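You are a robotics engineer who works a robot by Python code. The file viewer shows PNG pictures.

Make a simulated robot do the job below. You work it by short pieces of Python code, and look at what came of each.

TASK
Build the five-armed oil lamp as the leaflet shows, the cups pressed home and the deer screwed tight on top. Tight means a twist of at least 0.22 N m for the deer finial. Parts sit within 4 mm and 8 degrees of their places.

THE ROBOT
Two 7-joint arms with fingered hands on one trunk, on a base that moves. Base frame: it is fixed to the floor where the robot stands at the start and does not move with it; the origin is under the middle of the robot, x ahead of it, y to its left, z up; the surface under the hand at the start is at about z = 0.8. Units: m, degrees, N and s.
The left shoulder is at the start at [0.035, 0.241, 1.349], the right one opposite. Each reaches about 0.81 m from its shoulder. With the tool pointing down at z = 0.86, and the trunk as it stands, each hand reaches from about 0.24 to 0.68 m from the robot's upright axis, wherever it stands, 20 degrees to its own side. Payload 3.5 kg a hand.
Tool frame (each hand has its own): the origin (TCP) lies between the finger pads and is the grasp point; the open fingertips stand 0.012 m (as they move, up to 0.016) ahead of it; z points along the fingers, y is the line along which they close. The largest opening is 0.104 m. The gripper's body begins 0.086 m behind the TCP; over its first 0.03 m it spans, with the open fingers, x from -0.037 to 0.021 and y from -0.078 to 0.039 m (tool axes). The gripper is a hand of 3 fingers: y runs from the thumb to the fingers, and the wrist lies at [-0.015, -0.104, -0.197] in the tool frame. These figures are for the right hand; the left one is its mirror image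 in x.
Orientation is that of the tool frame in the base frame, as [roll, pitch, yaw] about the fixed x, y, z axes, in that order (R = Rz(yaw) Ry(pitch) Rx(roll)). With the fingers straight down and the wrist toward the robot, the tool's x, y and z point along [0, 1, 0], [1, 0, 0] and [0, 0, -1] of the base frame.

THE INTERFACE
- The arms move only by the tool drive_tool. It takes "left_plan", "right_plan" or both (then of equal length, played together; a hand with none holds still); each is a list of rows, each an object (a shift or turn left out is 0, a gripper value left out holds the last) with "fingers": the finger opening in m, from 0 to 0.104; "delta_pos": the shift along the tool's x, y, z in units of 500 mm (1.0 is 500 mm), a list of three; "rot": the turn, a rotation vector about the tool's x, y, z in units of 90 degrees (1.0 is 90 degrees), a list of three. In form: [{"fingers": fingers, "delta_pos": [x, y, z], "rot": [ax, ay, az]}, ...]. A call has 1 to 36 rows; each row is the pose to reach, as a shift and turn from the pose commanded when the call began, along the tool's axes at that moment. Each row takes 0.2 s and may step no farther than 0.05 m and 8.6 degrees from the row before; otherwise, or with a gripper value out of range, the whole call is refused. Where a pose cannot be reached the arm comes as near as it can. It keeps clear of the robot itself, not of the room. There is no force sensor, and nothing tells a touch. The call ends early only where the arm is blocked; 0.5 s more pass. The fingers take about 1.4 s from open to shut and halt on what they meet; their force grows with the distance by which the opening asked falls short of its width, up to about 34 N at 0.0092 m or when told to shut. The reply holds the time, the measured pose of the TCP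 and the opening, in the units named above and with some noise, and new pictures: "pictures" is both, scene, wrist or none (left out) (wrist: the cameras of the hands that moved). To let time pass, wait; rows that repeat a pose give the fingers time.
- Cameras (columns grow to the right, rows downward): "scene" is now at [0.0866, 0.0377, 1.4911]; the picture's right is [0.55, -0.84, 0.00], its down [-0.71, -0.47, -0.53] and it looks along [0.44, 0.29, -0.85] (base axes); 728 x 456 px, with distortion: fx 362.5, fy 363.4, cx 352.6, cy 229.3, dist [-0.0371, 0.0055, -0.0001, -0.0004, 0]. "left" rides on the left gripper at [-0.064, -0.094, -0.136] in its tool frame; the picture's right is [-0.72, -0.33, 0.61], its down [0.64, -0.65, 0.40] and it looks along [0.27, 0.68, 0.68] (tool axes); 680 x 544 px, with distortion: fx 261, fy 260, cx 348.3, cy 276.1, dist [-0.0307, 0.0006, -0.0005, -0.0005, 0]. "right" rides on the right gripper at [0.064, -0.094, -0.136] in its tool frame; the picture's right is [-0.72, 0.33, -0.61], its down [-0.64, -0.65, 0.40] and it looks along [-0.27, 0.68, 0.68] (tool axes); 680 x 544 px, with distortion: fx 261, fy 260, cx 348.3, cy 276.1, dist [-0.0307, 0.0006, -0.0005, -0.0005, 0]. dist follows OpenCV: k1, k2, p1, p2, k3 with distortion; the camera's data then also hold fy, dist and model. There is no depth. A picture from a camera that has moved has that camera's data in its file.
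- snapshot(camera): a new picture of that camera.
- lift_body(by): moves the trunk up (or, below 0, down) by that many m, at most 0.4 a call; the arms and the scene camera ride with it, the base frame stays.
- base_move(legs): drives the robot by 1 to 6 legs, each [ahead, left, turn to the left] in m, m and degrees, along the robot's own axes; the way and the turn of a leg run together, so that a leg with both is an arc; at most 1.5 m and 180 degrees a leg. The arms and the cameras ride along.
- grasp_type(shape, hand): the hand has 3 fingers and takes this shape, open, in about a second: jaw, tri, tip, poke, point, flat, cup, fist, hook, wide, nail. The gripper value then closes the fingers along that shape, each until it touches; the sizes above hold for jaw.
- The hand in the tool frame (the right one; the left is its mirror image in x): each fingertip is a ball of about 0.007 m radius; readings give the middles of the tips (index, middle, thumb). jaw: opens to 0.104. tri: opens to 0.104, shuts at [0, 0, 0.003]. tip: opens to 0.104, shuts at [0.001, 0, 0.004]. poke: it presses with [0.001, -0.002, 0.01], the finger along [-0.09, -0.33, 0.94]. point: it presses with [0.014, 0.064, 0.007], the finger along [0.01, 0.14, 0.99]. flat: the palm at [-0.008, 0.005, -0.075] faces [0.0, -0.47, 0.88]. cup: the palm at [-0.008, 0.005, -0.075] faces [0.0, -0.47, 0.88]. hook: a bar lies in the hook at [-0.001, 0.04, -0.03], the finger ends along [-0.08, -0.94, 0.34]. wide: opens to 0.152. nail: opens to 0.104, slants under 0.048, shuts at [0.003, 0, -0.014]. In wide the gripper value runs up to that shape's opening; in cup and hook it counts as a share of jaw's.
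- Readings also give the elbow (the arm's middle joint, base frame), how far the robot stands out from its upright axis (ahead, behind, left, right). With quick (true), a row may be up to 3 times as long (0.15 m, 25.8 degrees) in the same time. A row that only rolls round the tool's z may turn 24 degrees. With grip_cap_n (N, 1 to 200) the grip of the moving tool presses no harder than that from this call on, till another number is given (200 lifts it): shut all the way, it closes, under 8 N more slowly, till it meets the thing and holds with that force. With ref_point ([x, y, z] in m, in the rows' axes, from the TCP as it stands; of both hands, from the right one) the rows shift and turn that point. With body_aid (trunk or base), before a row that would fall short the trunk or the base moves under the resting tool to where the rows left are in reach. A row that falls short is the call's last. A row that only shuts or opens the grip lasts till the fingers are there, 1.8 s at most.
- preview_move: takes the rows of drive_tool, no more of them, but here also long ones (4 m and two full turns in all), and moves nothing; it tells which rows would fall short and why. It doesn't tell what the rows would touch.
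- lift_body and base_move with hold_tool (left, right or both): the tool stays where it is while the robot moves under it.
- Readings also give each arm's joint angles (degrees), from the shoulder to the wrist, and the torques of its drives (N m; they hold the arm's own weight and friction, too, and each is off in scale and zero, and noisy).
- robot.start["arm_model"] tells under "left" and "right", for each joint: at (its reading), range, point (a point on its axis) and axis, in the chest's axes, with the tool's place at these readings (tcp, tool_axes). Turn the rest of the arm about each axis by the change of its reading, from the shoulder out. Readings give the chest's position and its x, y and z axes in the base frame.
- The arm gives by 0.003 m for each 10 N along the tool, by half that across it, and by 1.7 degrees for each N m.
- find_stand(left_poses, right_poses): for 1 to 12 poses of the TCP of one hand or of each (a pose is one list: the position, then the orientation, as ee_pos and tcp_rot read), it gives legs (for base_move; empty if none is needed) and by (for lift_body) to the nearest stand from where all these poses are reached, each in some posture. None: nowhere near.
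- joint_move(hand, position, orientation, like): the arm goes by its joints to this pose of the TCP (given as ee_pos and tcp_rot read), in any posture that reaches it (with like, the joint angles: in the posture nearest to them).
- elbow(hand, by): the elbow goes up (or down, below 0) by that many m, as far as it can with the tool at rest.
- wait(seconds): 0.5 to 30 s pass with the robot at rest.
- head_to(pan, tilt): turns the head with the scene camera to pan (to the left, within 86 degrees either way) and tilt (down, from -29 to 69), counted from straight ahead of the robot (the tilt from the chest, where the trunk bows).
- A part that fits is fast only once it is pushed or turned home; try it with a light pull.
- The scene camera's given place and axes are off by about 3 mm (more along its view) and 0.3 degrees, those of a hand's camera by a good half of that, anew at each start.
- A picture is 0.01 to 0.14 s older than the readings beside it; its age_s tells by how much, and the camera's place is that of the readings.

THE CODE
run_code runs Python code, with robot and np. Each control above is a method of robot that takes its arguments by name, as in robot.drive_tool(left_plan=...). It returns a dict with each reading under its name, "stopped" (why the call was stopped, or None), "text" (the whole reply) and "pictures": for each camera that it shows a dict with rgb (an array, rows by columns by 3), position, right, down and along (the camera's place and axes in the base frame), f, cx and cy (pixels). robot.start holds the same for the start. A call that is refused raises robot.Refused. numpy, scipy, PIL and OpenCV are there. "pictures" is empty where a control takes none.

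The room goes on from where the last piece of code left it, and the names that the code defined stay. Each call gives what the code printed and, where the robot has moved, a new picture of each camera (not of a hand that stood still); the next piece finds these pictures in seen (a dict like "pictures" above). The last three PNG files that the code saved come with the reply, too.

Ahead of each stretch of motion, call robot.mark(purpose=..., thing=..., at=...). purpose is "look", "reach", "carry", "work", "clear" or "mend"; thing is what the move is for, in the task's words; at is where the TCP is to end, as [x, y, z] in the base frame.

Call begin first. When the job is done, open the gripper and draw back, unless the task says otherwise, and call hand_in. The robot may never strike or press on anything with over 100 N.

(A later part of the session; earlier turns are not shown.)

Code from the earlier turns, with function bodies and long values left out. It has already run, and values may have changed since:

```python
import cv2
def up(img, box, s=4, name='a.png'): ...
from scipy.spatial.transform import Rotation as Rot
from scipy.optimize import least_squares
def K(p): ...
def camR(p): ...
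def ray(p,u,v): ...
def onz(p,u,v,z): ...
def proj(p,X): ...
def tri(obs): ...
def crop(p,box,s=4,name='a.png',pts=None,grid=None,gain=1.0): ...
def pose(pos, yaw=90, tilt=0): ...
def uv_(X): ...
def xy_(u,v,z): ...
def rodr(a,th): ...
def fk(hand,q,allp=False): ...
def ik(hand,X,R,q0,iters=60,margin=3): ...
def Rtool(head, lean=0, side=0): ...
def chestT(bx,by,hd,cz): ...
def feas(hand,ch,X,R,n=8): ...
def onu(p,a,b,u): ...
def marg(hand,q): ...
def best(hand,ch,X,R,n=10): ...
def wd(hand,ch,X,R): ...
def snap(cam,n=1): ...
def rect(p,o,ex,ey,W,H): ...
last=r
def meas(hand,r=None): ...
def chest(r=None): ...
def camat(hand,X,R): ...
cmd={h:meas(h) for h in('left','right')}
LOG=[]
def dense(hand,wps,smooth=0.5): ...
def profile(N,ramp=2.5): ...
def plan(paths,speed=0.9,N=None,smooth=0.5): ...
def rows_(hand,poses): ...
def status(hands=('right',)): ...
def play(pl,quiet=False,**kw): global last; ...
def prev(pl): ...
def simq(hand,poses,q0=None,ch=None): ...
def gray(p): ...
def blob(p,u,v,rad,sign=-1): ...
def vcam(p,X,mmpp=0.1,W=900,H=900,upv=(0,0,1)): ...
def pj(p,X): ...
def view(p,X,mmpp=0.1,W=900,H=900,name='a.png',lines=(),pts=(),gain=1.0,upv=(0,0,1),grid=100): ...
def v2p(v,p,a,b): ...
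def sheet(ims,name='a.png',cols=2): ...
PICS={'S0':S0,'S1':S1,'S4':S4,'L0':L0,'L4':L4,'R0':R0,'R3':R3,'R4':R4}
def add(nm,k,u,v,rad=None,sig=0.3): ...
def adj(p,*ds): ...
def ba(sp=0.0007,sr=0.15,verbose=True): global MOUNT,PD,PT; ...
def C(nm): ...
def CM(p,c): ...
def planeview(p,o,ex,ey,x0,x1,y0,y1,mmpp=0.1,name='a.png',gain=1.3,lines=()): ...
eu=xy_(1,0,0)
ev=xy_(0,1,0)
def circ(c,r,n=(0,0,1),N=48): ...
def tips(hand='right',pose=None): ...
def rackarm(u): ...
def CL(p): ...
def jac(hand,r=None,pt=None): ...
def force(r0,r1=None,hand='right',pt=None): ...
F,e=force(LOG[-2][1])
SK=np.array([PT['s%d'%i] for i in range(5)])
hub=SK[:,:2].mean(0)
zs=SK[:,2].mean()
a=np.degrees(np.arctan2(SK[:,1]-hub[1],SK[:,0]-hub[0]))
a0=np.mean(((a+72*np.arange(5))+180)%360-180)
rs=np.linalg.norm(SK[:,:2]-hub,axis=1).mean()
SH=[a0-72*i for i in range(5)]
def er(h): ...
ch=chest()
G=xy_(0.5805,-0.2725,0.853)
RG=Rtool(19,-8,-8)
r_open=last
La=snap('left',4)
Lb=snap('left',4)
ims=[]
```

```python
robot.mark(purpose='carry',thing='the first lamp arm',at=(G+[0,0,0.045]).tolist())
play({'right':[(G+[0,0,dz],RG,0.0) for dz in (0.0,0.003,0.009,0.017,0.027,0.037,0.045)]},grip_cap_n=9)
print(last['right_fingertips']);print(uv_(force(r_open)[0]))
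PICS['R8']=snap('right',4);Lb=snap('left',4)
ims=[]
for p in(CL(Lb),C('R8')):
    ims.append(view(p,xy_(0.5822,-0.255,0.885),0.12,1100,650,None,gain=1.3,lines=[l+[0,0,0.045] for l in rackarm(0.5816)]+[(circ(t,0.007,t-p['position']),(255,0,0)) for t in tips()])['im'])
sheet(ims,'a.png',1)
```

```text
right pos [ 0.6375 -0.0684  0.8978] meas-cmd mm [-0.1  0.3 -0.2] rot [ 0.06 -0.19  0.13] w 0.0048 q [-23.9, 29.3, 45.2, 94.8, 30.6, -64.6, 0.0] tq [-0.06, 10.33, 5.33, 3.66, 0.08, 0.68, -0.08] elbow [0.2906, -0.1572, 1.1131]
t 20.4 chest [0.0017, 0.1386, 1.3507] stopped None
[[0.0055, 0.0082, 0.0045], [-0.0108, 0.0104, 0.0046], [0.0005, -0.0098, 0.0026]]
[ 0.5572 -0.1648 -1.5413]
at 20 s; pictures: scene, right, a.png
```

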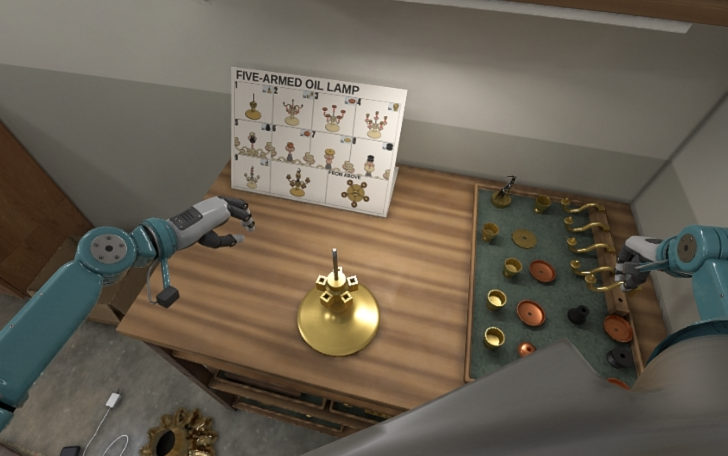

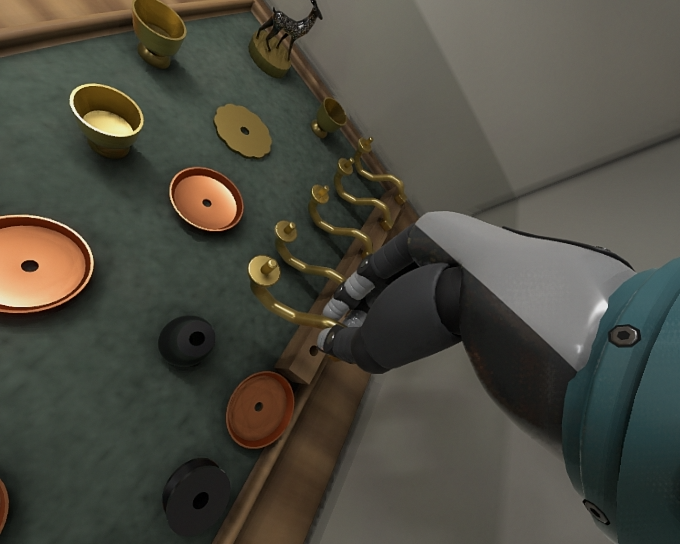

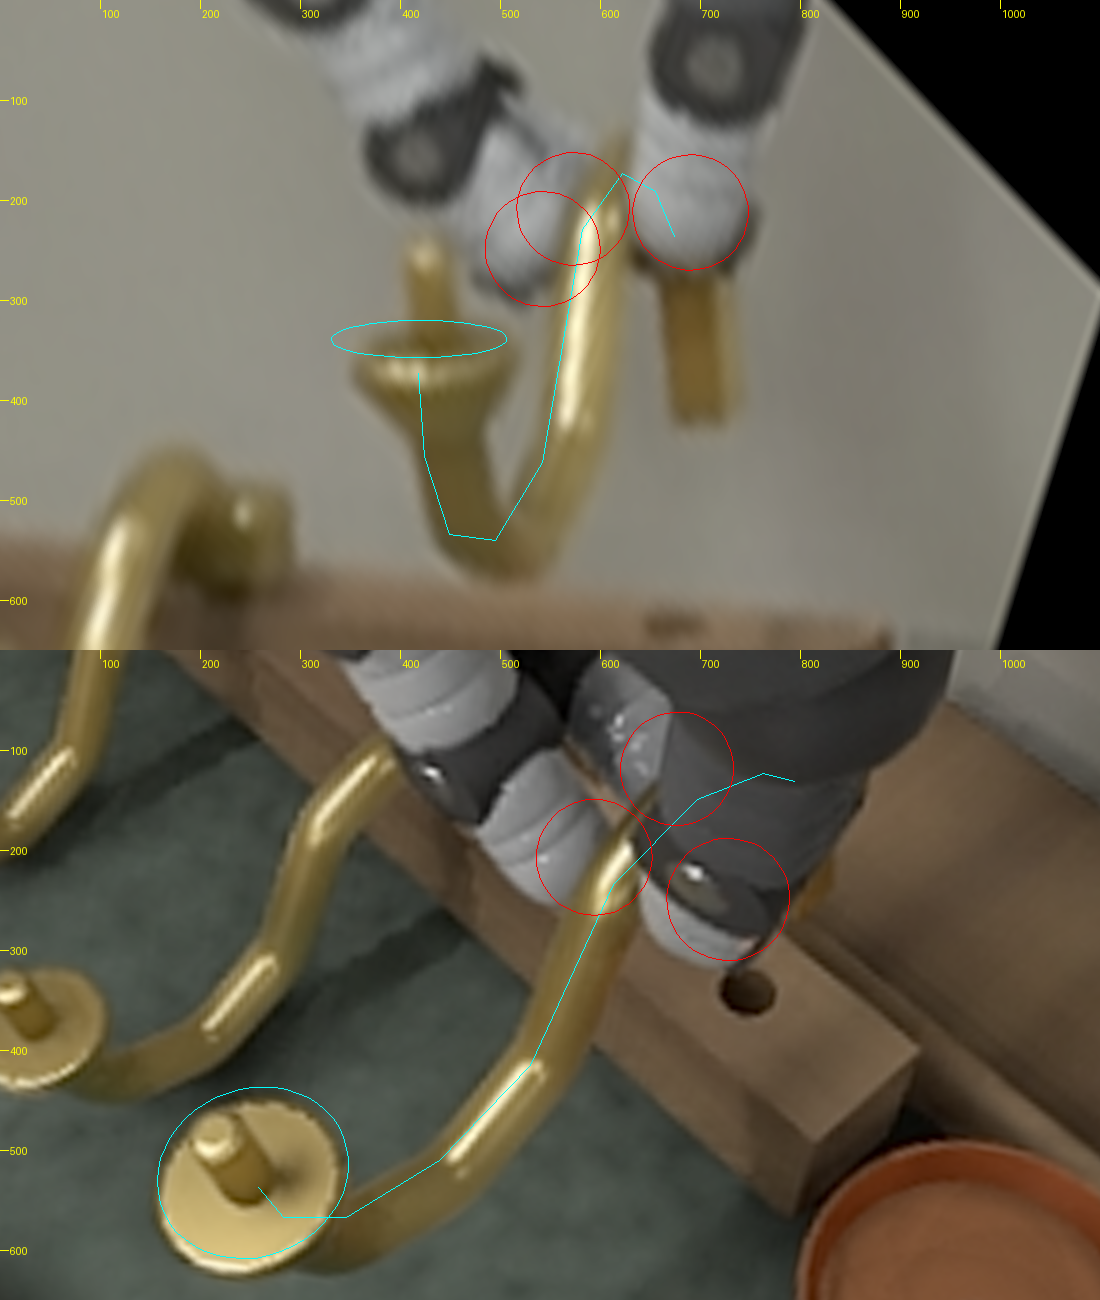

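```python
def img3(p): return p.get('f32') if p.get('f32') is not None else p['rgb'].astype(np.float32)
def samp(img,uv): 
    uv=np.asarray(uv,np.float32); return cv2.remap(img,uv[...,0].reshape(1,-1) if uv.ndim==2 else uv[...,0],uv[...,1].reshape(1,-1) if uv.ndim==2 else uv[...,1],cv2.INTER_CUBIC)
def seg(a,b,n=8,t0=0.12,t1=0.88):
    a=np.array(a);b=np.array(b);t=np.linspace(t0,t1,n)[:,None];return a+t*(b-a),np.tile((b-a)/np.linalg.norm(b-a),(n,1))
def arc(c,r,ax,a0=0,a1=360,n=24,ref=(1,0,0)):
    ax=np.array(ax,float);e1=np.array(ref,float)-ax*(ax@ref);e1/=np.linalg.norm(e1);e2=np.cross(ax,e1);t=np.radians(np.linspace(a0,a1,n,endpoint=(a1-a0)<360))[:,None]
    return np.array(c)+r*(np.cos(t)*e1+np.sin(t)*e2),-np.sin(t)*e1+np.cos(t)*e2
def cyl(a,b,r,eye,n=6,t0=0.12,t1=0.88,sides=(1,-1),r2=None):
    P,T=seg(a,b,n,t0,t1);N=np.cross(T,P-eye);N/=np.linalg.norm(N,axis=1)[:,None]
    rr=r if r2 is None else (r+np.linspace(t0,t1,n)*(r2-r))[:,None]
    return np.concatenate([P+s*rr*N for s in sides]),np.concatenate([T for s in sides])
def cat(L): return np.concatenate([l[0] for l in L]),np.concatenate([l[1] for l in L])
def edgefit(fun,x0,sig,widths=(2.5,1.5,1.0,1.0),esig=0.35,verbose=True,prior=None):
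    # fun(x) -> list of (camera, points, tangents)
    x=np.array(x0,float);sig=np.array(sig,float);xp=np.array(x0 if prior is None else prior,float)
    for wd_ in widths:
        tg=[]
        for p,Pn,T in fun(x):
            uv=pj(p,Pn);t=pj(p,Pn+1e-4*T)-uv;t/=np.linalg.norm(t,axis=1)[:,None];n=np.c_[-t[:,1],t[:,0]]
            s=np.arange(-wd_-0.5,wd_+0.51,0.125); I=0; im=np.sqrt(np.clip(img3(p),0,None))*16
            for o in(-0.8,0,0.8): I=I+samp(im,(uv+o*t)[:,None,:]+s[None,:,None]*n[:,None,:])/3
            g=np.linalg.norm(I[:,8:]-I[:,:-8],axis=2);sc=s[4:-4]; k=np.argmax(g*np.exp(-0.5*(sc/(1.5*wd_))**2),axis=1)
            gm=g[np.arange(len(k)),k]; w=np.clip((gm-5)/20,0,1)*((k>0)&(k<len(sc)-1))
            H,W=im.shape[:2]; w=w*((uv[:,0]>2)&(uv[:,0]<W-3)&(uv[:,1]>2)&(uv[:,1]<H-3))
            tg.append((uv+sc[k][:,None]*n,n,w))
        def f(y):
            xx=xp+y*sig; return np.concatenate([((pj(p,Pn)-q)*n).sum(1)*w/esig for (p,Pn,T),(q,n,w) in zip(fun(xx),tg)]+[y])
        s=least_squares(f,(x-xp)/sig,loss='cauchy',f_scale=1.5); x=xp+s.x*sig
    sd=np.sqrt(np.diag(np.linalg.pinv(s.jac.T@s.jac)))*sig
    if verbose: print('edge rms px %.2f'%(np.sqrt(np.mean(s.fun[:-len(x)]**2))*esig),'used',[('%.0f/%d'%(w.sum(),len(w))) for q,n,w in tg])
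    return x,sd
def sq(c,h,half,z=0):
    a=er(h);b=er(h+90);return [np.array(c)+half*(i*a+j*b)+[0,0,z] for i,j in((1,-1),(1,1),(-1,1),(-1,-1),(1,-1))]
HB=dict(x=hub[0],y=hub[1],z=zs,a=a0,r=rs,ho=0.0078,hi=0.004,cr=0.016,cz=0.0195)
def sockc(i,H=None): H=H or HB; return np.array([H['x'],H['y'],H['z']])+H['r']*er(H['a']-72*i)
def hubedges(p,H,socks,collar=True):
    L=[]
    for i in socks:
        for half in(H['ho'],H['hi']):
            c=sq(sockc(i,H),H['a']-72*i,half)
            for k in range(4):
                if half==H['ho'] and k==2: continue
                L.append(seg(c[k],c[k+1],6 if half==H['ho'] else 4,0.2,0.8))
    if collar: L.append(arc([H['x'],H['y'],H['z']+H['cz']],H['cr'],[0,0,1],n=30))
    return cat(L)
def hublines(H=None):
    H=H or HB
    return [np.array(sq(sockc(i,H),H['a']-72*i,h)) for i in range(5) for h in(H['ho'],H['hi'])]+[circ([H['x'],H['y'],H['z']+H['cz']],H['cr'])]
ks=list(HB)
cl=C('L4');cr=C('R3')
def fun(x):
    H=dict(zip(ks,x)); c2=adj(cr,np.r_[x[-3:],0,0,0]); return [(cl,*hubedges(cl,H,(0,1,3,4))),(c2,*hubedges(c2,H,(0,3,4)))]
x,sd=edgefit(fun,[HB[k] for k in ks]+[0,0,0],[.001,.001,.0005,1.5,.0005,.0005,.0005,.0005,.0005,.0003,.0003,.0003])
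HB=dict(zip(ks,x));print(HB,x[-3:],sd)
sheet([view(cl,[HB['x'],HB['y'],0.935],0.08,1100,560,None,lines=hublines())['im'],view(adj(cr,np.r_[x[-3:],0,0,0]),[HB['x'],HB['y'],0.93],0.12,1100,700,None,lines=hublines())['im']],'a.png',1)
```

```text
edge rms px 0.23 used ['162/166', '130/132']
{'x': np.float64(0.3238041046522156), 'y': np.float64(0.385612078066161), 'z': np.float64(0.9287761308020405), 'a': np.float64(103.34336514004134), 'r': np.float64(0.029147023515660644), 'ho': np.float64(0.00845246763825798), 'hi': np.float64(0.004168306020615046), 'cr': np.float64(0.01624732181511439), 'cz': np.float64(0.020232868709580642)} [ 0.0001 -0.      0.0002] [0.0003 0.0002 0.0002 0.0872 0.0001 0.     0.     0.0001 0.0001 0.0002 0.0002 0.0003]
at 20 s; pictures: a.png
```

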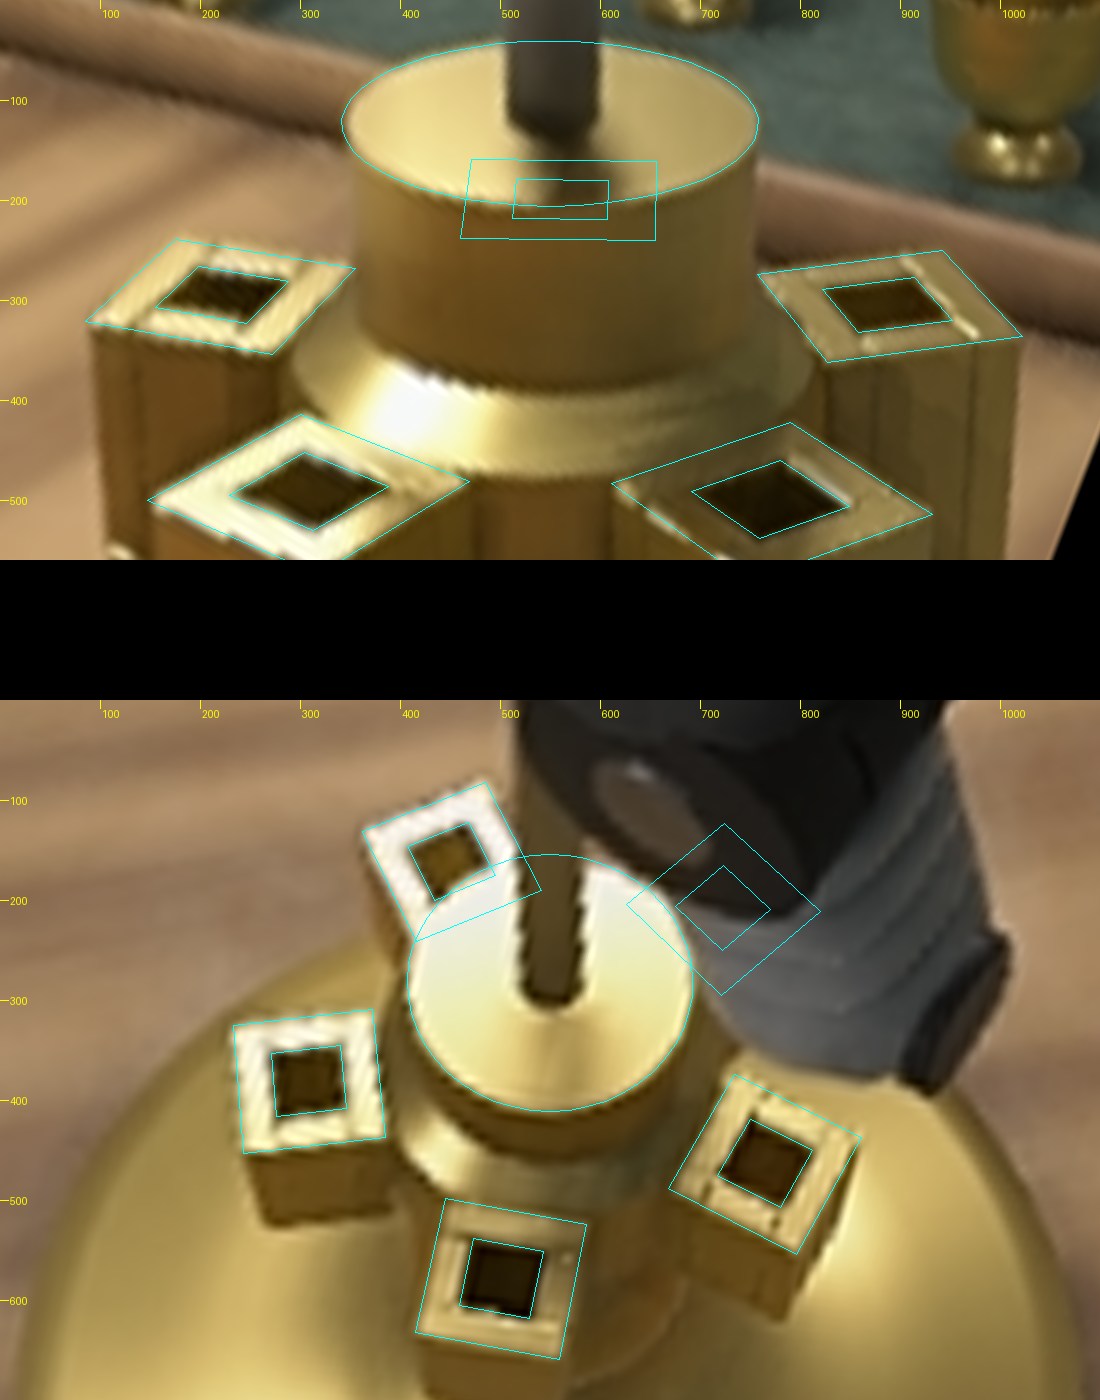

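```python
sag=np.radians(3.5)
def fromrack(a,b):
    x=0.300-a;z=b-0.8365; return [x*np.cos(sag)-z*np.sin(sag),x*np.sin(sag)+z*np.cos(sag)]
nodes0=np.array([fromrack(a,b) for a,b in [(.213,.835),(.2205,.822),(.2355,.818),(.251,.824),(.2645,.850),(.2785,.8555),(.290,.851)]]); print(nodes0,fromrack(.2121,.847))
SHP=np.r_[nodes0.ravel(),fromrack(.2121,.847),0.0045,0.010,0.0027,0.0132,0.0035,0.017]  # plate x,z ; tube r, plate r, pin r, pin h, peg half, peg len
SHPsig=np.r_[[0.001]*14,0.001,0.0015,0.0003,0.0003,0.0003,0.0007,0.0003,0.001]
def armparts(X,R,s=None):
    s=SHP if s is None else s
    W=lambda x,y,z:X+R@np.array([x,y,z])
    return dict(nodes=[W(a,0,b) for a,b in s[:14].reshape(-1,2)],plate=W(s[14],0,s[15]),pin=W(s[14],0,s[15]+s[19]),pegc=[(W(i*s[20],j*s[20],0),W(i*s[20],j*s[20],-s[21])) for i,j in((1,1),(-1,1),(-1,-1),(1,-1))],pegb=W(0,0,-s[21]),tr=s[16],pr=s[17],nr=s[18],ax=R[:,2])
def armedges(p,X,R,s=None,segs=(0,1,2,3),plate=True,pin=True,peg=False,pegt=(0.2,0.9)):
    A=armparts(X,R,s);eye=p['position'];L=[]
    for k in segs: L.append(cyl(A['nodes'][k],A['nodes'][k+1],A['tr'],eye,6,0.2,0.8))
    if plate:
        d=eye-A['plate']; el=abs(d@A['ax'])/np.linalg.norm(d)
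        L.append(arc(A['plate'],A['pr'],A['ax'],0,360,28,ref=d) if el>0.6 else cat([arc(A['plate'],A['pr'],A['ax'],-150,150,24,ref=d)]))
    if pin:
        L.append(cyl(A['plate'],A['pin'],A['nr'],eye,5,0.15,0.8))
    if peg:
        d=A['pegb']-eye; rt=np.cross(d,A['ax']); o=np.argsort([ (c[1]-A['pegb'])@rt for c in A['pegc']]); near=np.argmin([np.linalg.norm(c[1]-eye) for c in A['pegc']])
        for k in(o[0],o[-1]): L.append(seg(*A['pegc'][k],10,*pegt))
        for k in(near,near-1): L.append(seg(A['pegc'][k%4][1],A['pegc'][(k+1)%4][1],4,0.25,0.75))
    return cat(L)
def armlines(p,X,R,s=None):
    A=armparts(X,R,s);eye=p['position'];L=[circ(A['plate'],A['pr'],A['ax']),circ(A['pin'],A['nr'],A['ax'])]
    for k in range(6):
        for sd in(1,-1): L.append(cyl(A['nodes'][k],A['nodes'][k+1],A['tr'],eye,2,0,1,(sd,))[0])
    for sd in(1,-1): L.append(cyl(A['plate'],A['pin'],A['nr'],eye,2,0,1,(sd,))[0])
    L+=[(np.array(c),(255,0,255)) for c in A['pegc']]+[(np.array([c[1] for c in A['pegc']+A['pegc'][:1]]),(255,0,255))]
    return L
def pert(X,R,d): return X+d[:3],Rot.from_rotvec(d[3:6]).as_matrix()@R
def Rarm(h,sg=0): return (Rot.from_euler('z',h,degrees=True)*Rot.from_euler('y',sg,degrees=True)).as_matrix()
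Xa,Ra=xy_(0.5816,-0.300,0.8365),Rarm(109,3.5)
Xb,Rb=xy_(0.5803,-0.300,0.8365+0.045),Rot.from_rotvec(np.radians(2)*ev).as_matrix()@Rarm(109,4.7)
cR5,cL4,cR8,cLb,cR4=C('R5'),C('L4'),C('R8'),CL(Lb),C('R4')
def fun(x):
    s=x[:22];A=pert(Xa,Ra,x[22:28]);B=pert(Xb,Rb,x[28:34]); c8=adj(cR8,np.r_[x[34:37],0,0,0])
    return [(cR5,*armedges(cR5,*A,s,segs=(0,1,2,3,4))),(cR4,*armedges(cR4,*A,s,segs=(0,1,2,3))),(cL4,*armedges(cL4,*A,s,segs=(0,3,4))),(c8,*armedges(c8,*B,s)),(cLb,*armedges(cLb,*B,s,segs=(0,3),peg=True))]
ps=[0.001]*3+[np.radians(2)]*3
x,sd=edgefit(fun,np.r_[SHP,np.zeros(15)],np.r_[SHPsig,[0.0005]*3,[np.radians(1)]*3,ps,[0.0007]*3])
print((x[:22]*1000).round(1),(sd[:22]*1000).round(1)); SHP1=x[:22]
for k in(22,28): print((x[k:k+3]*1000).round(1),np.degrees(x[k+3:k+6]).round(1))
B=pert(Xb,Rb,x[28:34]);c8=adj(cR8,np.r_[x[34:37],0,0,0]);print(x[34:37])
sheet([view(p,xy_(0.5822,-0.255,0.885),0.12,1100,650,None,gain=1.3,lines=armlines(p,*B,SHP1))['im'] for p in(cLb,c8)],'a.png',1)
```

```text
[[ 0.0869  0.0038]
 [ 0.0802 -0.0096]
 [ 0.0655 -0.0145]
 [ 0.0497 -0.0095]
 [ 0.0346  0.0156]
 [ 0.0203  0.0203]
 [ 0.0091  0.0151]] [np.float64(0.08709503911616609), np.float64(0.015846582008543476)]
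edge rms px 0.26 used ['82/98', '75/86', '56/70', '70/86', '76/86']
[ 85.4   4.1  81.3  -8.6  65.5 -16.5  47.3  -8.7  33.7  14.7  20.2  20.    9.1  15.1  86.6  16.1   4.5   9.6   2.9  13.2   2.7  17.3] [0.6 1.  0.5 0.8 0.6 0.7 0.7 0.7 0.6 0.7 1.  0.7 1.  1.  0.5 0.6 0.  0.  0.  0.7 0.1 0.6]
[0.2 0.3 0.1] [ 0.6 -1.1  0.1]
[ 0.2  0.6 -0.7] [-0.3  1.1  1.2]
[-0.0012  0.0021  0.0014]
at 20 s; pictures: a.png
```

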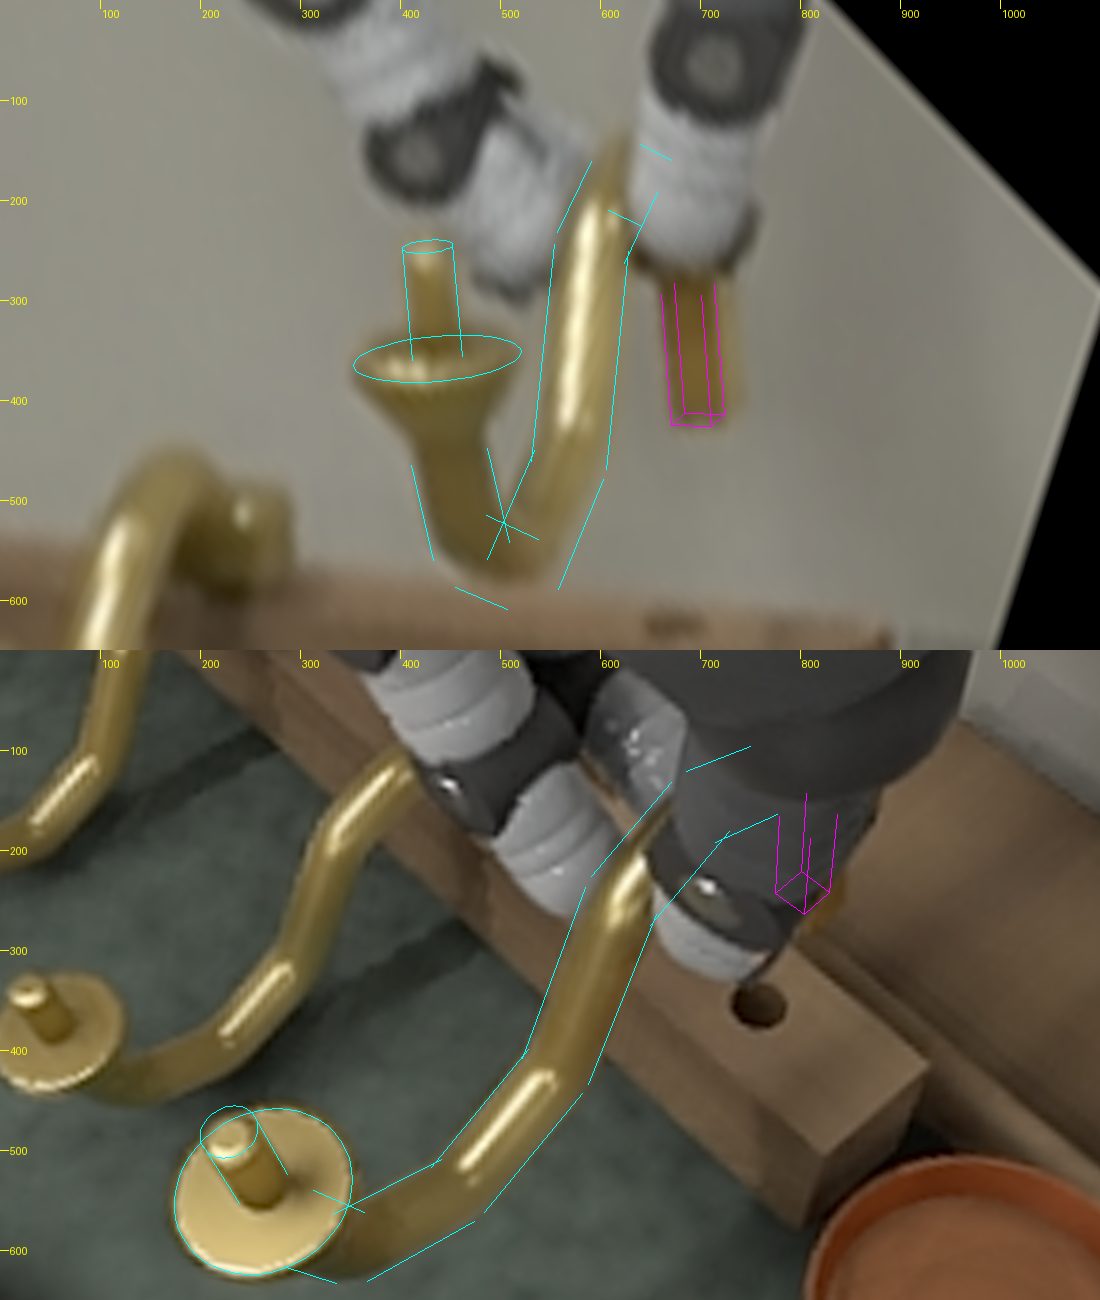

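```python
def inhand(Xo,Ro,pose=None):
    X,R=pose or cmd['right']; return R.T@(Xo-X),R.T@Ro
def toolfor(Xo,Ro,ih):
    R=Ro@ih[1].T; return Xo-R@ih[0],R
IH=inhand(B[0]-0.0005*eu,Rot.from_rotvec(np.radians(2.8)*ev).as_matrix()@Rarm(109.5,5.0))
print(IH)
SH=[HB['a']-72*i for i in range(5)]
XT,RT=toolfor(sockc(1)+[0,0,0.017+0.014],Rarm(SH[1]),IH); print(XT,Rot.from_matrix(RT).as_euler('xyz',degrees=True))
def yawed(R,d): return Rot.from_euler('z',d,degrees=True).as_matrix()@R
X0=cmd['right'][0]
pl=plan({'right':[(X0+[-0.01,0.03,0.07],yawed(RT,72)),([0.57,0.14,1.0],yawed(RT,50)),([0.49,0.31,1.01],yawed(RT,22)),(XT+0.025*er(SH[1])+[0,0,0.035],yawed(RT,2)),(XT,RT)]},smooth=0.35)
prev(pl)
for q,e,el in simq('right',pl['right'])[::2]: print(q.round(0),round(e,4),el)
```

```text
(array([-0.0244,  0.0026,  0.0206]), array([[ 0.9985, -0.0154, -0.0522],
       [-0.0202, -0.9956, -0.0914],
       [-0.0505,  0.0923, -0.9944]]))
[0.3703 0.4143 0.9793] [-174.7495    2.991    30.4575]
17 rows; every row is in reach
right fingertips at the last pose, as now bent (base frame): [[0.38, 0.41, 0.973], [0.365, 0.401, 0.974], [0.365, 0.423, 0.976]]
[-24.  29.  46.  96.  31. -66.   1.] 0 [ 0.2901 -0.156   1.1137]
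[-22.  28.  48. 110.  28. -78.  13.] 0 [ 0.2882 -0.1498  1.1086]
[-13.  25.  35. 119.  12. -92.  31.] 0 [ 0.3001 -0.1053  1.0873]
[   0.   22.   19.  121.   -3. -106.   45.] 0 [ 0.3188 -0.0413  1.0731]
[  13.   10.    8.  116.  -25. -115.   53.] 0 [0.3027 0.0533 1.064 ]
[  24.   -8.    6.  103.  -48. -115.   60.] 0 [0.2561 0.1529 1.0837]
[  33.  -22.    9.   88.  -61. -115.   76.] 0 [0.2164 0.2156 1.1221]
[  39.  -23.    3.   69.  -52. -115.  103.] 0.036 [0.2236 0.2373 1.1435]
[  35.  -23.   -1.   69.  -48. -115.  110.] 0.0341 [0.2127 0.2246 1.1302]
at 20 s; pictures: scene
```

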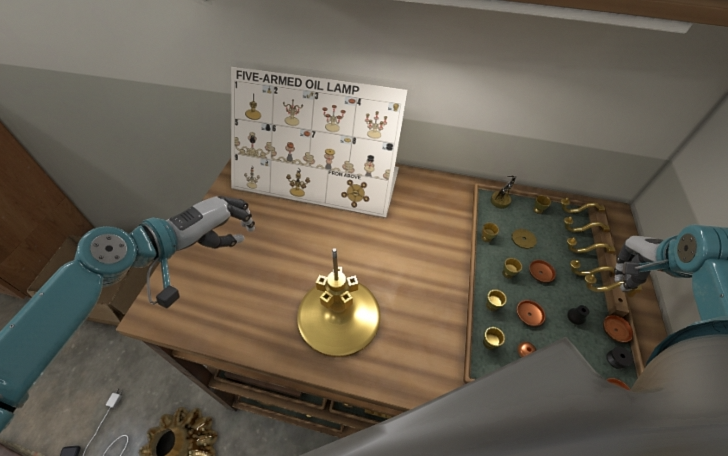

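```python
pv={'right':pl['right']+[(XT-[0,0,0.033],RT,0.0)]}
rr_=prev(pv)
if 'every row is in reach' in rr_['text']:
    robot.mark(purpose='carry',thing='the first lamp arm to its socket',at=XT.tolist())
    play(pl)
    PICS['R9']=snap('right',4);Lc=snap('left',6);Sc=snap('scene',4)
    A=(cmd['right'][0]+cmd['right'][1]@IH[0],cmd['right'][1]@IH[1])
    p=CL(Lc);V1=view(p,sockc(1)+0.03*er(SH[1])+[0,0,0.02],0.11,1300,800,'a.png',gain=1.1,lines=armlines(p,*A,SHP)+hublines())
    p=C('R9');V2=view(p,sockc(1)+0.02*er(SH[1])+[0,0,0.01],0.13,1300,900,'b.png',gain=1.1,lines=armlines(p,*A,SHP)+hublines())
```

```text
18 rows; every row is in reach
right fingertips at the last pose, as now bent (base frame): [[0.38, 0.41, 0.94], [0.365, 0.401, 0.941], [0.365, 0.423, 0.943]]
right pos [0.3719 0.4147 0.978 ] meas-cmd mm [ 1.6  0.4 -1.3] rot [0.04 0.03 0.14] w 0.0 q [76.7, 12.1, -97.7, 68.7, 78.3, -106.2, 172.3] tq [13.54, -0.26, 5.98, -0.06, -0.1, -0.18, -0.11] elbow [0.4084, 0.23, 1.2664]
t 25.2 chest [0.0017, 0.1386, 1.3515] stopped None
at 25 s; pictures: scene, right, a.png, b.png
```

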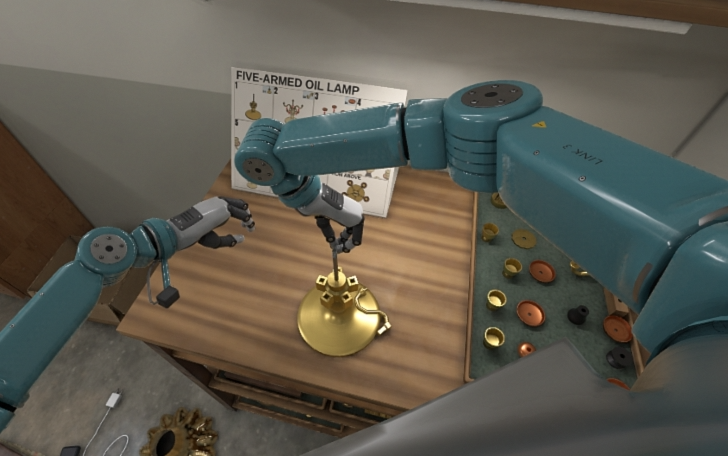

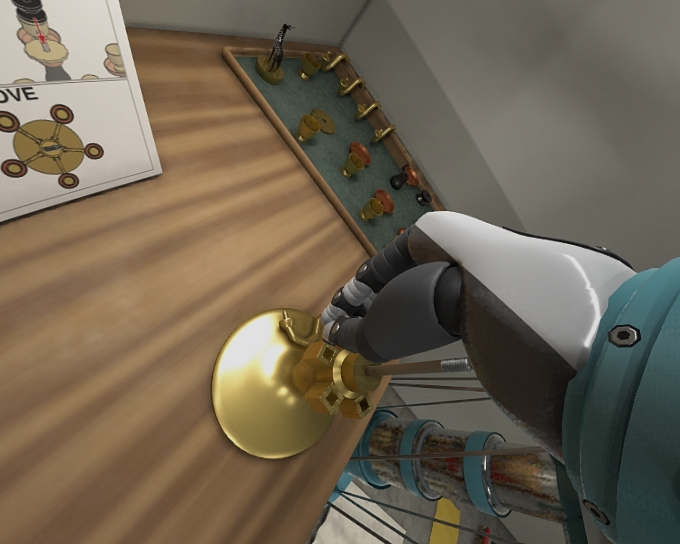

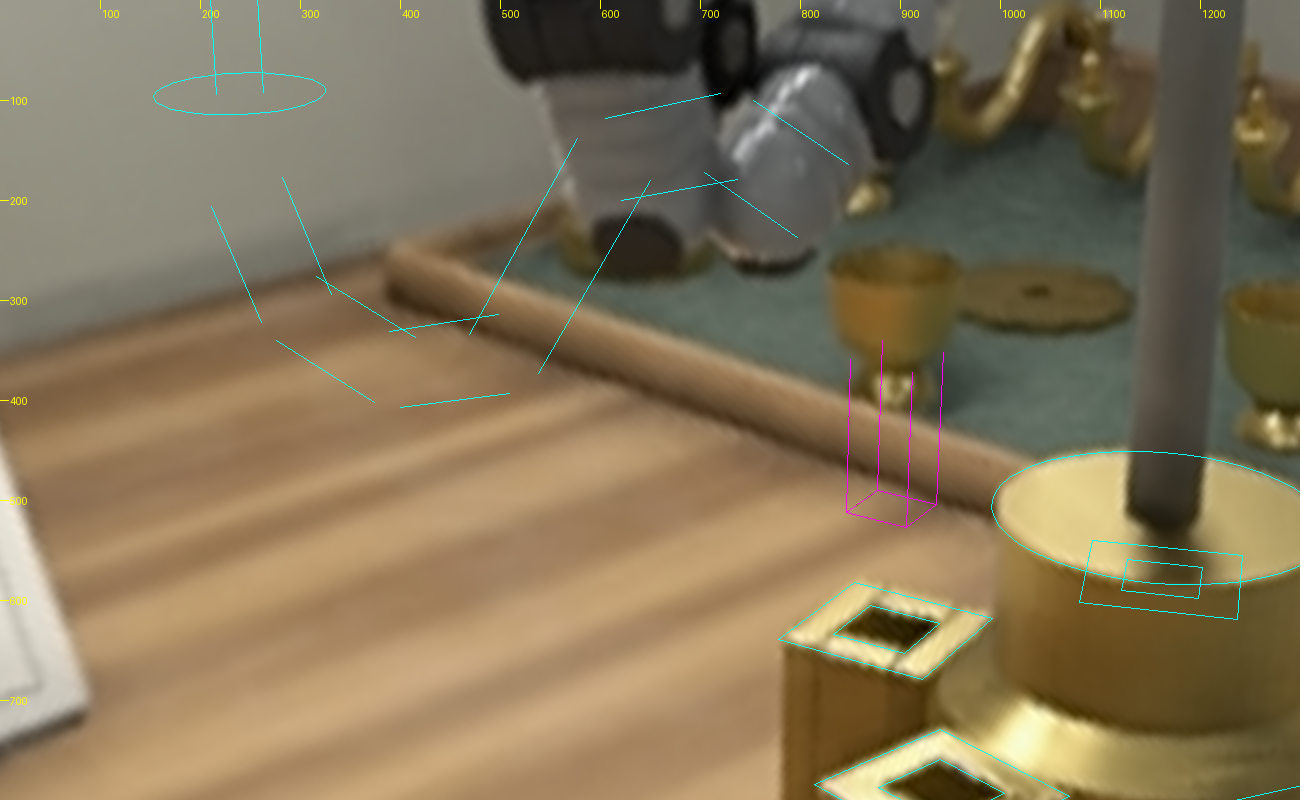

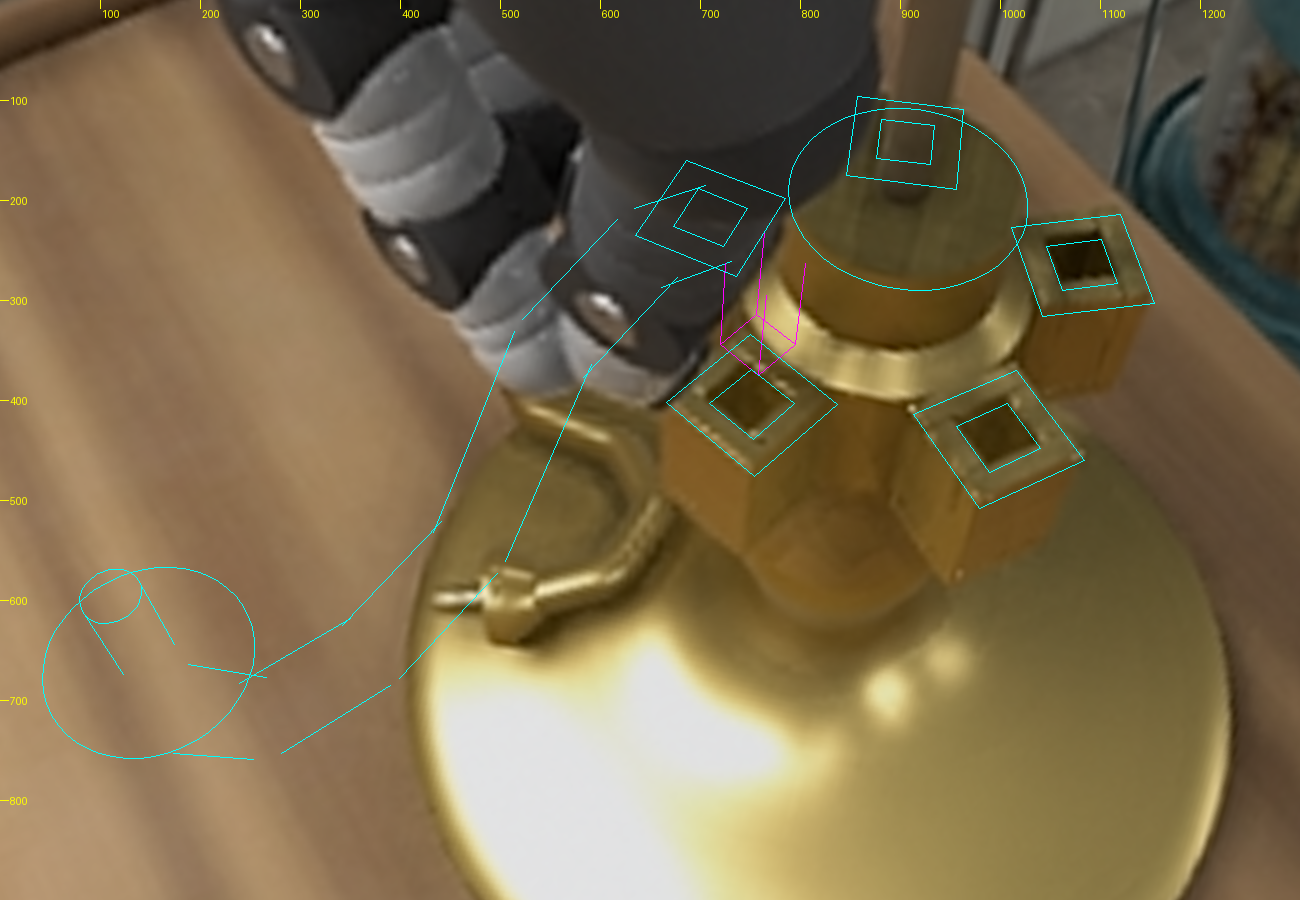

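```python
PICS['S9']=Sc
def CS(p): 
    q=dict(C('S4')); q['rgb']=p['rgb']; q['f32']=p.get('f32'); return q
X=np.array([0.345,0.325,0.825])
VA=view(CS(Sc),X,0.17,900,900,'a.png',upv=eu)
VB=view(C('R9'),X,0.15,1000,800,'b.png')
VC=view(CL(Lc),X+[0,0.03,0.0],0.2,1000,700,'c.png')
print(LOG[-1][1]['text'])
```

```text
time: 25.2
left_ee_pos: [0.3007, 0.5702, 0.9782]
left_tcp_rot: [149.8, 0.0, 82.0]
left_width: 0.0115
left_shape: jaw
left_fingertips: [[-0.0059, 0.013, 0.0042], [0.0108, 0.0132, 0.0036], [0.0, -0.0144, 0.0027]]
left_joint angles: [41.5, 21.4, -52.1, 72.1, 93.4, -32.0, -57.4]
left_joint torques: [13.72, 0.53, 4.06, 3.87, 0.43, 0.4, 0.0]
left_elbow: [-0.1404, 0.5058, 1.1386]
right_ee_pos: [0.3719, 0.4147, 0.978]
right_tcp_rot: [-174.7, 3.0, 30.6]
right_width: 0.0
right_shape: jaw
right_fingertips: [[0.006, 0.0047, 0.0036], [-0.0114, 0.0041, 0.003], [-0.0009, -0.0032, 0.0023]]
right_joint angles: [76.7, 12.1, -97.7, 68.7, 78.3, -106.2, 172.3]
right_joint torques: [13.54, -0.26, 5.98, -0.06, -0.1, -0.18, -0.11]
right_elbow: [0.4084, 0.23, 1.2664]
right joints allow a turn about the tool's z of: [0.0, -360.0]
trunk travel left (down, up): [-0.444, 0.31]
robot x, y, heading: [-0.0053, 0.127, 54.6]
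stands out: [0.58, 0.24, 0.407, 0.345]
chest position: [0.0017, 0.1386, 1.3515]
chest axes: [[0.5778, 0.8151, -0.0412], [-0.8158, 0.5783, 0.0], [0.0238, 0.0336, 0.9992]]
head pan, tilt: [-22.0, 52.0]
at 25 s; pictures: a.png, b.png, c.png
```

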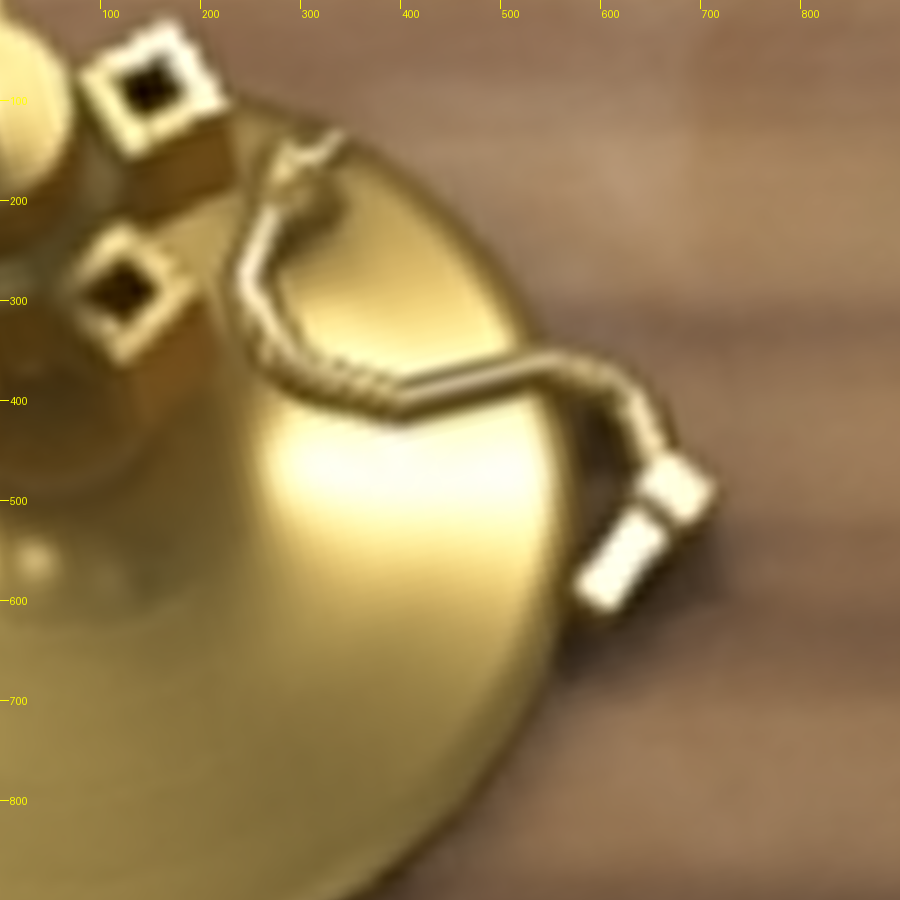

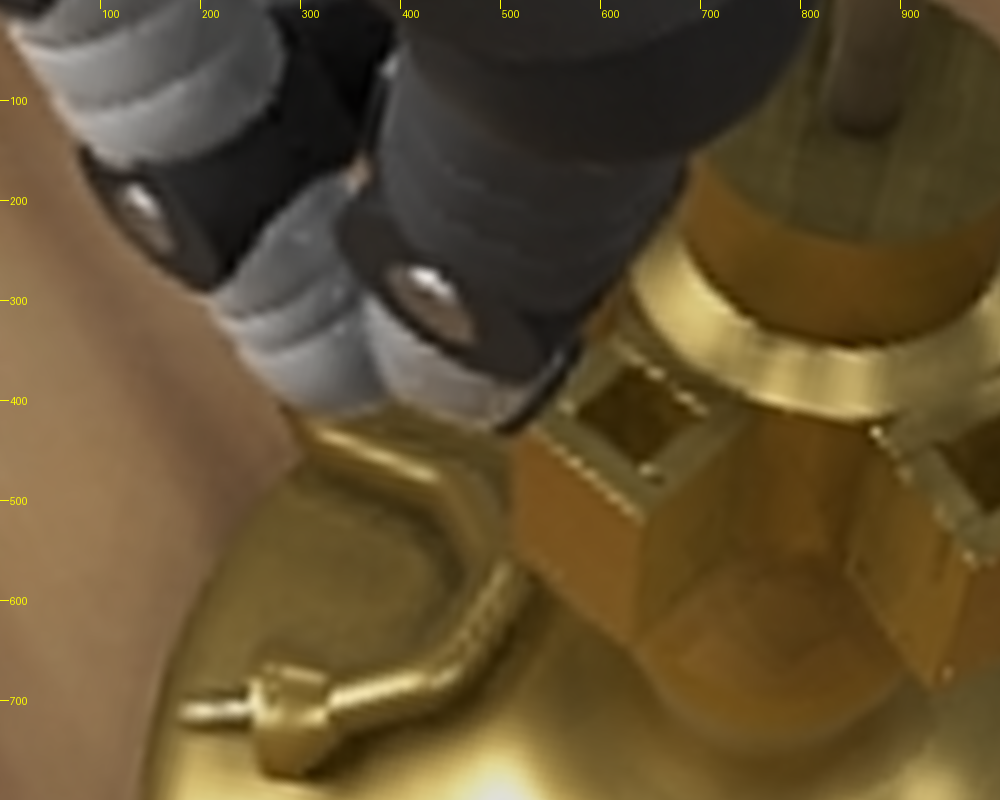

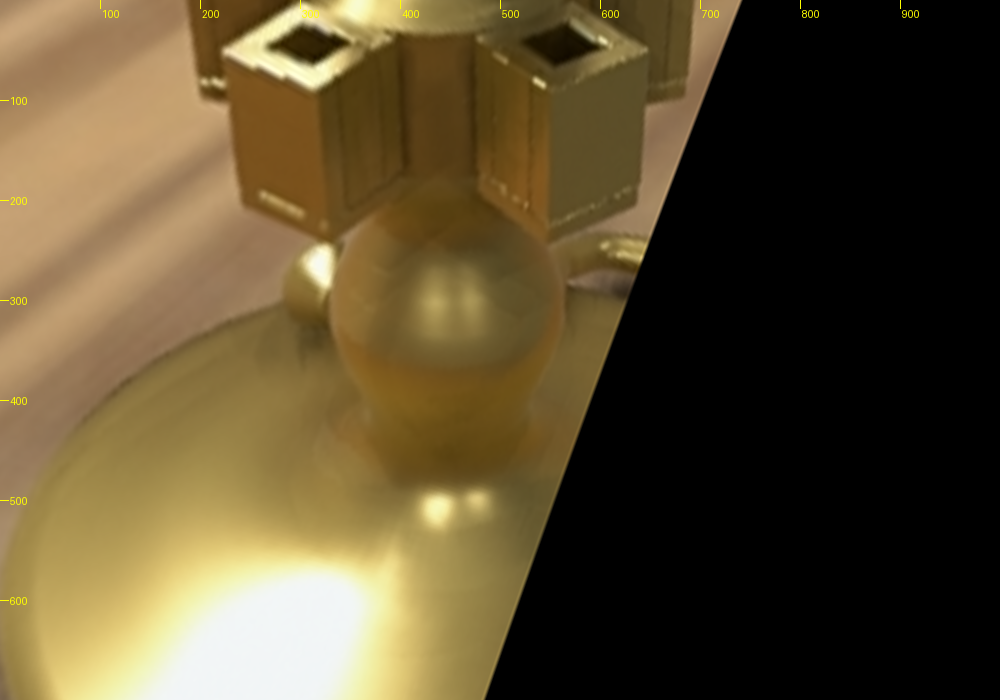

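```python
cS,cR,cL=CS(Sc),C('R9'),CL(Lc)
# register R9 on the hub
def fun(x):
    c=adj(cR,x); return [(c,*hubedges(c,HB,(0,1,4),collar=False))]
d,sd=edgefit(fun,np.zeros(6),[0.0007]*3+[np.radians(0.15)]*3); print(d); cR=adj(cR,d); PD['R9']=d
def vo(V,a,b): return (V,a,b)
VB=view(C('R9'),np.array([0.345,0.325,0.825]),0.15,1000,800,None); dv=None
VB0=view(CM(PICS['R9'],'R'),np.array([0.345,0.325,0.825]),0.15,1000,800,None)
def rp(a,b): return (cR,*v2p(VB0,CM(PICS['R9'],'R'),a,b))
for nm,s,r_ in [('pin tip',(343,132),(180,712)),('plate',(298,162),(262,712)),('n1',(250,280),(440,688)),('n3',(402,405),(437,482))]:
    X,e=tri([(VA,*s),rp(*r_)]);print(nm,X,uv_(X),e)
for z in(0.805,0.81):
    print([onz(VA,*q,z) for q in[(678,488),(600,592),(545,365),(625,395)]])
# the foot's rim
def fun(x): return [(cS,*arc([HB['x'],HB['y'],x[1]],x[0],[0,0,1],100,260,20)),(cR,*arc([HB['x'],HB['y'],x[1]],x[0],[0,0,1],0,150,20)),(cL,*arc([HB['x'],HB['y'],x[1]],x[0],[0,0,1],40,130,20))]
x,sd=edgefit(fun,[0.08,0.803],[0.003,0.003],widths=(6,4,2,1));print(x,sd)
view(cL,[HB['x'],HB['y']+0.03,0.83],0.2,1000,700,'a.png',lines=[circ([HB['x'],HB['y'],x[1]],x[0])]);
```

```text
edge rms px 0.17 used ['95/102']
[-0.0006  0.0015  0.0015 -0.0003 -0.0013  0.0023]
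pin tip [0.3993 0.3643 0.8206] [0.4962 0.2144 0.8206] [0.0003, 0.0003]
plate [0.3887 0.3689 0.825 ] [0.4877 0.2223 0.825 ] [0.0008, 0.0008]
n1 [0.3646 0.3698 0.8235] [0.4651 0.231  0.8235] [0.0014, 0.0014]
n3 [0.3546 0.3361 0.819 ] [0.4447 0.2023 0.819 ] [0.0018, 0.0018]
[array([0.3582, 0.2888, 0.805 ]), array([0.3356, 0.2957, 0.805 ]), array([0.3738, 0.3184, 0.805 ]), array([0.3724, 0.3032, 0.805 ])]
[array([0.3562, 0.2881, 0.81  ]), array([0.3337, 0.2949, 0.81  ]), array([0.3716, 0.3175, 0.81  ]), array([0.3703, 0.3023, 0.81  ])]
edge rms px 0.30 used ['18/20', '19/20', '14/20']
[0.0854 0.8067] [0.0001 0.0003]
at 25 s; pictures: a.png
```

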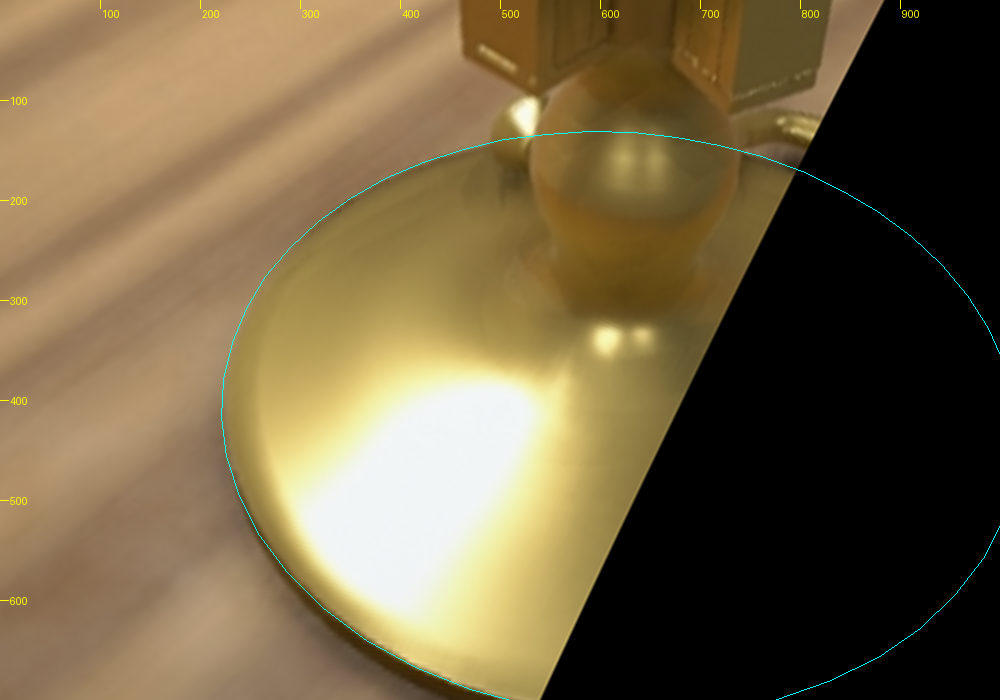

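```python
Gm=np.array([0.3625,0.3265,0.816]); RP=Rtool(220,0,-12)
def show(hand,ch,X,R,n=10):
    o=feas(hand,ch,X,R,n); o.sort(key=lambda q:-marg(hand,q)); return '%.3f'%wd(hand,ch,X,R),[q.round(0).astype(int).tolist() for q in o[:3]]
c0,Rc0=chest()
Rta=np.array([[-0.5,0,0.866],[-0.866,0,-0.5],[0,-1,0]]).T  # tool axes in the arm's frame
print(np.linalg.det(Rta))
for dz in(0,-0.06,-0.1):
    ch=(c0+[0,0,dz],Rc0); print(dz,'pick',show('right',ch,Gm+[0,0,0.004],RP))
    for i in(3,):
        print('  ins',i,show('right',ch,sockc(i)+Rarm(SH[i])@np.array([0.042,0.003,0.01]),Rarm(SH[i])@Rta))
X0,R0c=cmd['right']
HV=Gm+0.035*er(-55)+[0,0,0.115]
pl=plan({'right':[([0.44,0.37,1.0],Rtool(-35,-5,-3)),([0.47,0.29,0.99],Rtool(20,-5,0)),([0.45,0.26,0.98],Rtool(100,-5,0)),([0.41,0.27,0.96],Rtool(170,-3,-6)),(HV,RP)]},smooth=0.5)
prev(pl)
```

```text
0.999956
0 pick ('0.550', [[41, 19, -53, 50, 74, -95, -151], [40, 18, -50, 50, 71, -96, -151], [37, 16, -43, 50, 65, -99, -152]])
  ins 3 ('0.461', [[-6, 28, -11, 87, 106, -58, 16], [-6, 7, 13, 87, 82, -81, 18], [-4, 1, 21, 87, 75, -88, 16]])
-0.06 pick ('0.516', [[46, 29, -62, 67, 86, -95, -139], [39, 25, -48, 67, 75, -103, -140], [39, 24, -46, 67, 74, -104, -141]])
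  ins 3 ('0.414', [[-10, 30, -5, 101, 100, -60, 29], [-10, 17, 6, 101, 89, -73, 31], [-4, -3, 24, 101, 73, -95, 27]])
-0.1 pick ('0.495', [[64, 36, -89, 75, 107, -84, -136], [49, 33, -64, 75, 91, -97, -133], [41, 28, -48, 75, 80, -106, -134]])
  ins 3 ('0.384', [[-10, 21, 5, 109, 91, -71, 39], [5, 60, -38, 109, 134, -31, 18], [70, 66, -122, 109, -144, -27, -50]])
39 rows; right hand would fall short: row 23, 24, 25, 26, 27, 28, 29, 30, 31, 32, 33, 34, 35, 36 (row 23: joint 6, 7 at its end (1 is at the shoulder); short by 0.003 m and 177.0 degrees; another posture of the arm reaches the last pose; with body_aid the robot looks for a place from which the rows are in reach)
right fingertips at the last pose, as now bent (base frame): [[0.382, 0.291, 0.925], [0.372, 0.304, 0.93], [0.384, 0.301, 0.928]]
at 25 s; pictures: scene
```

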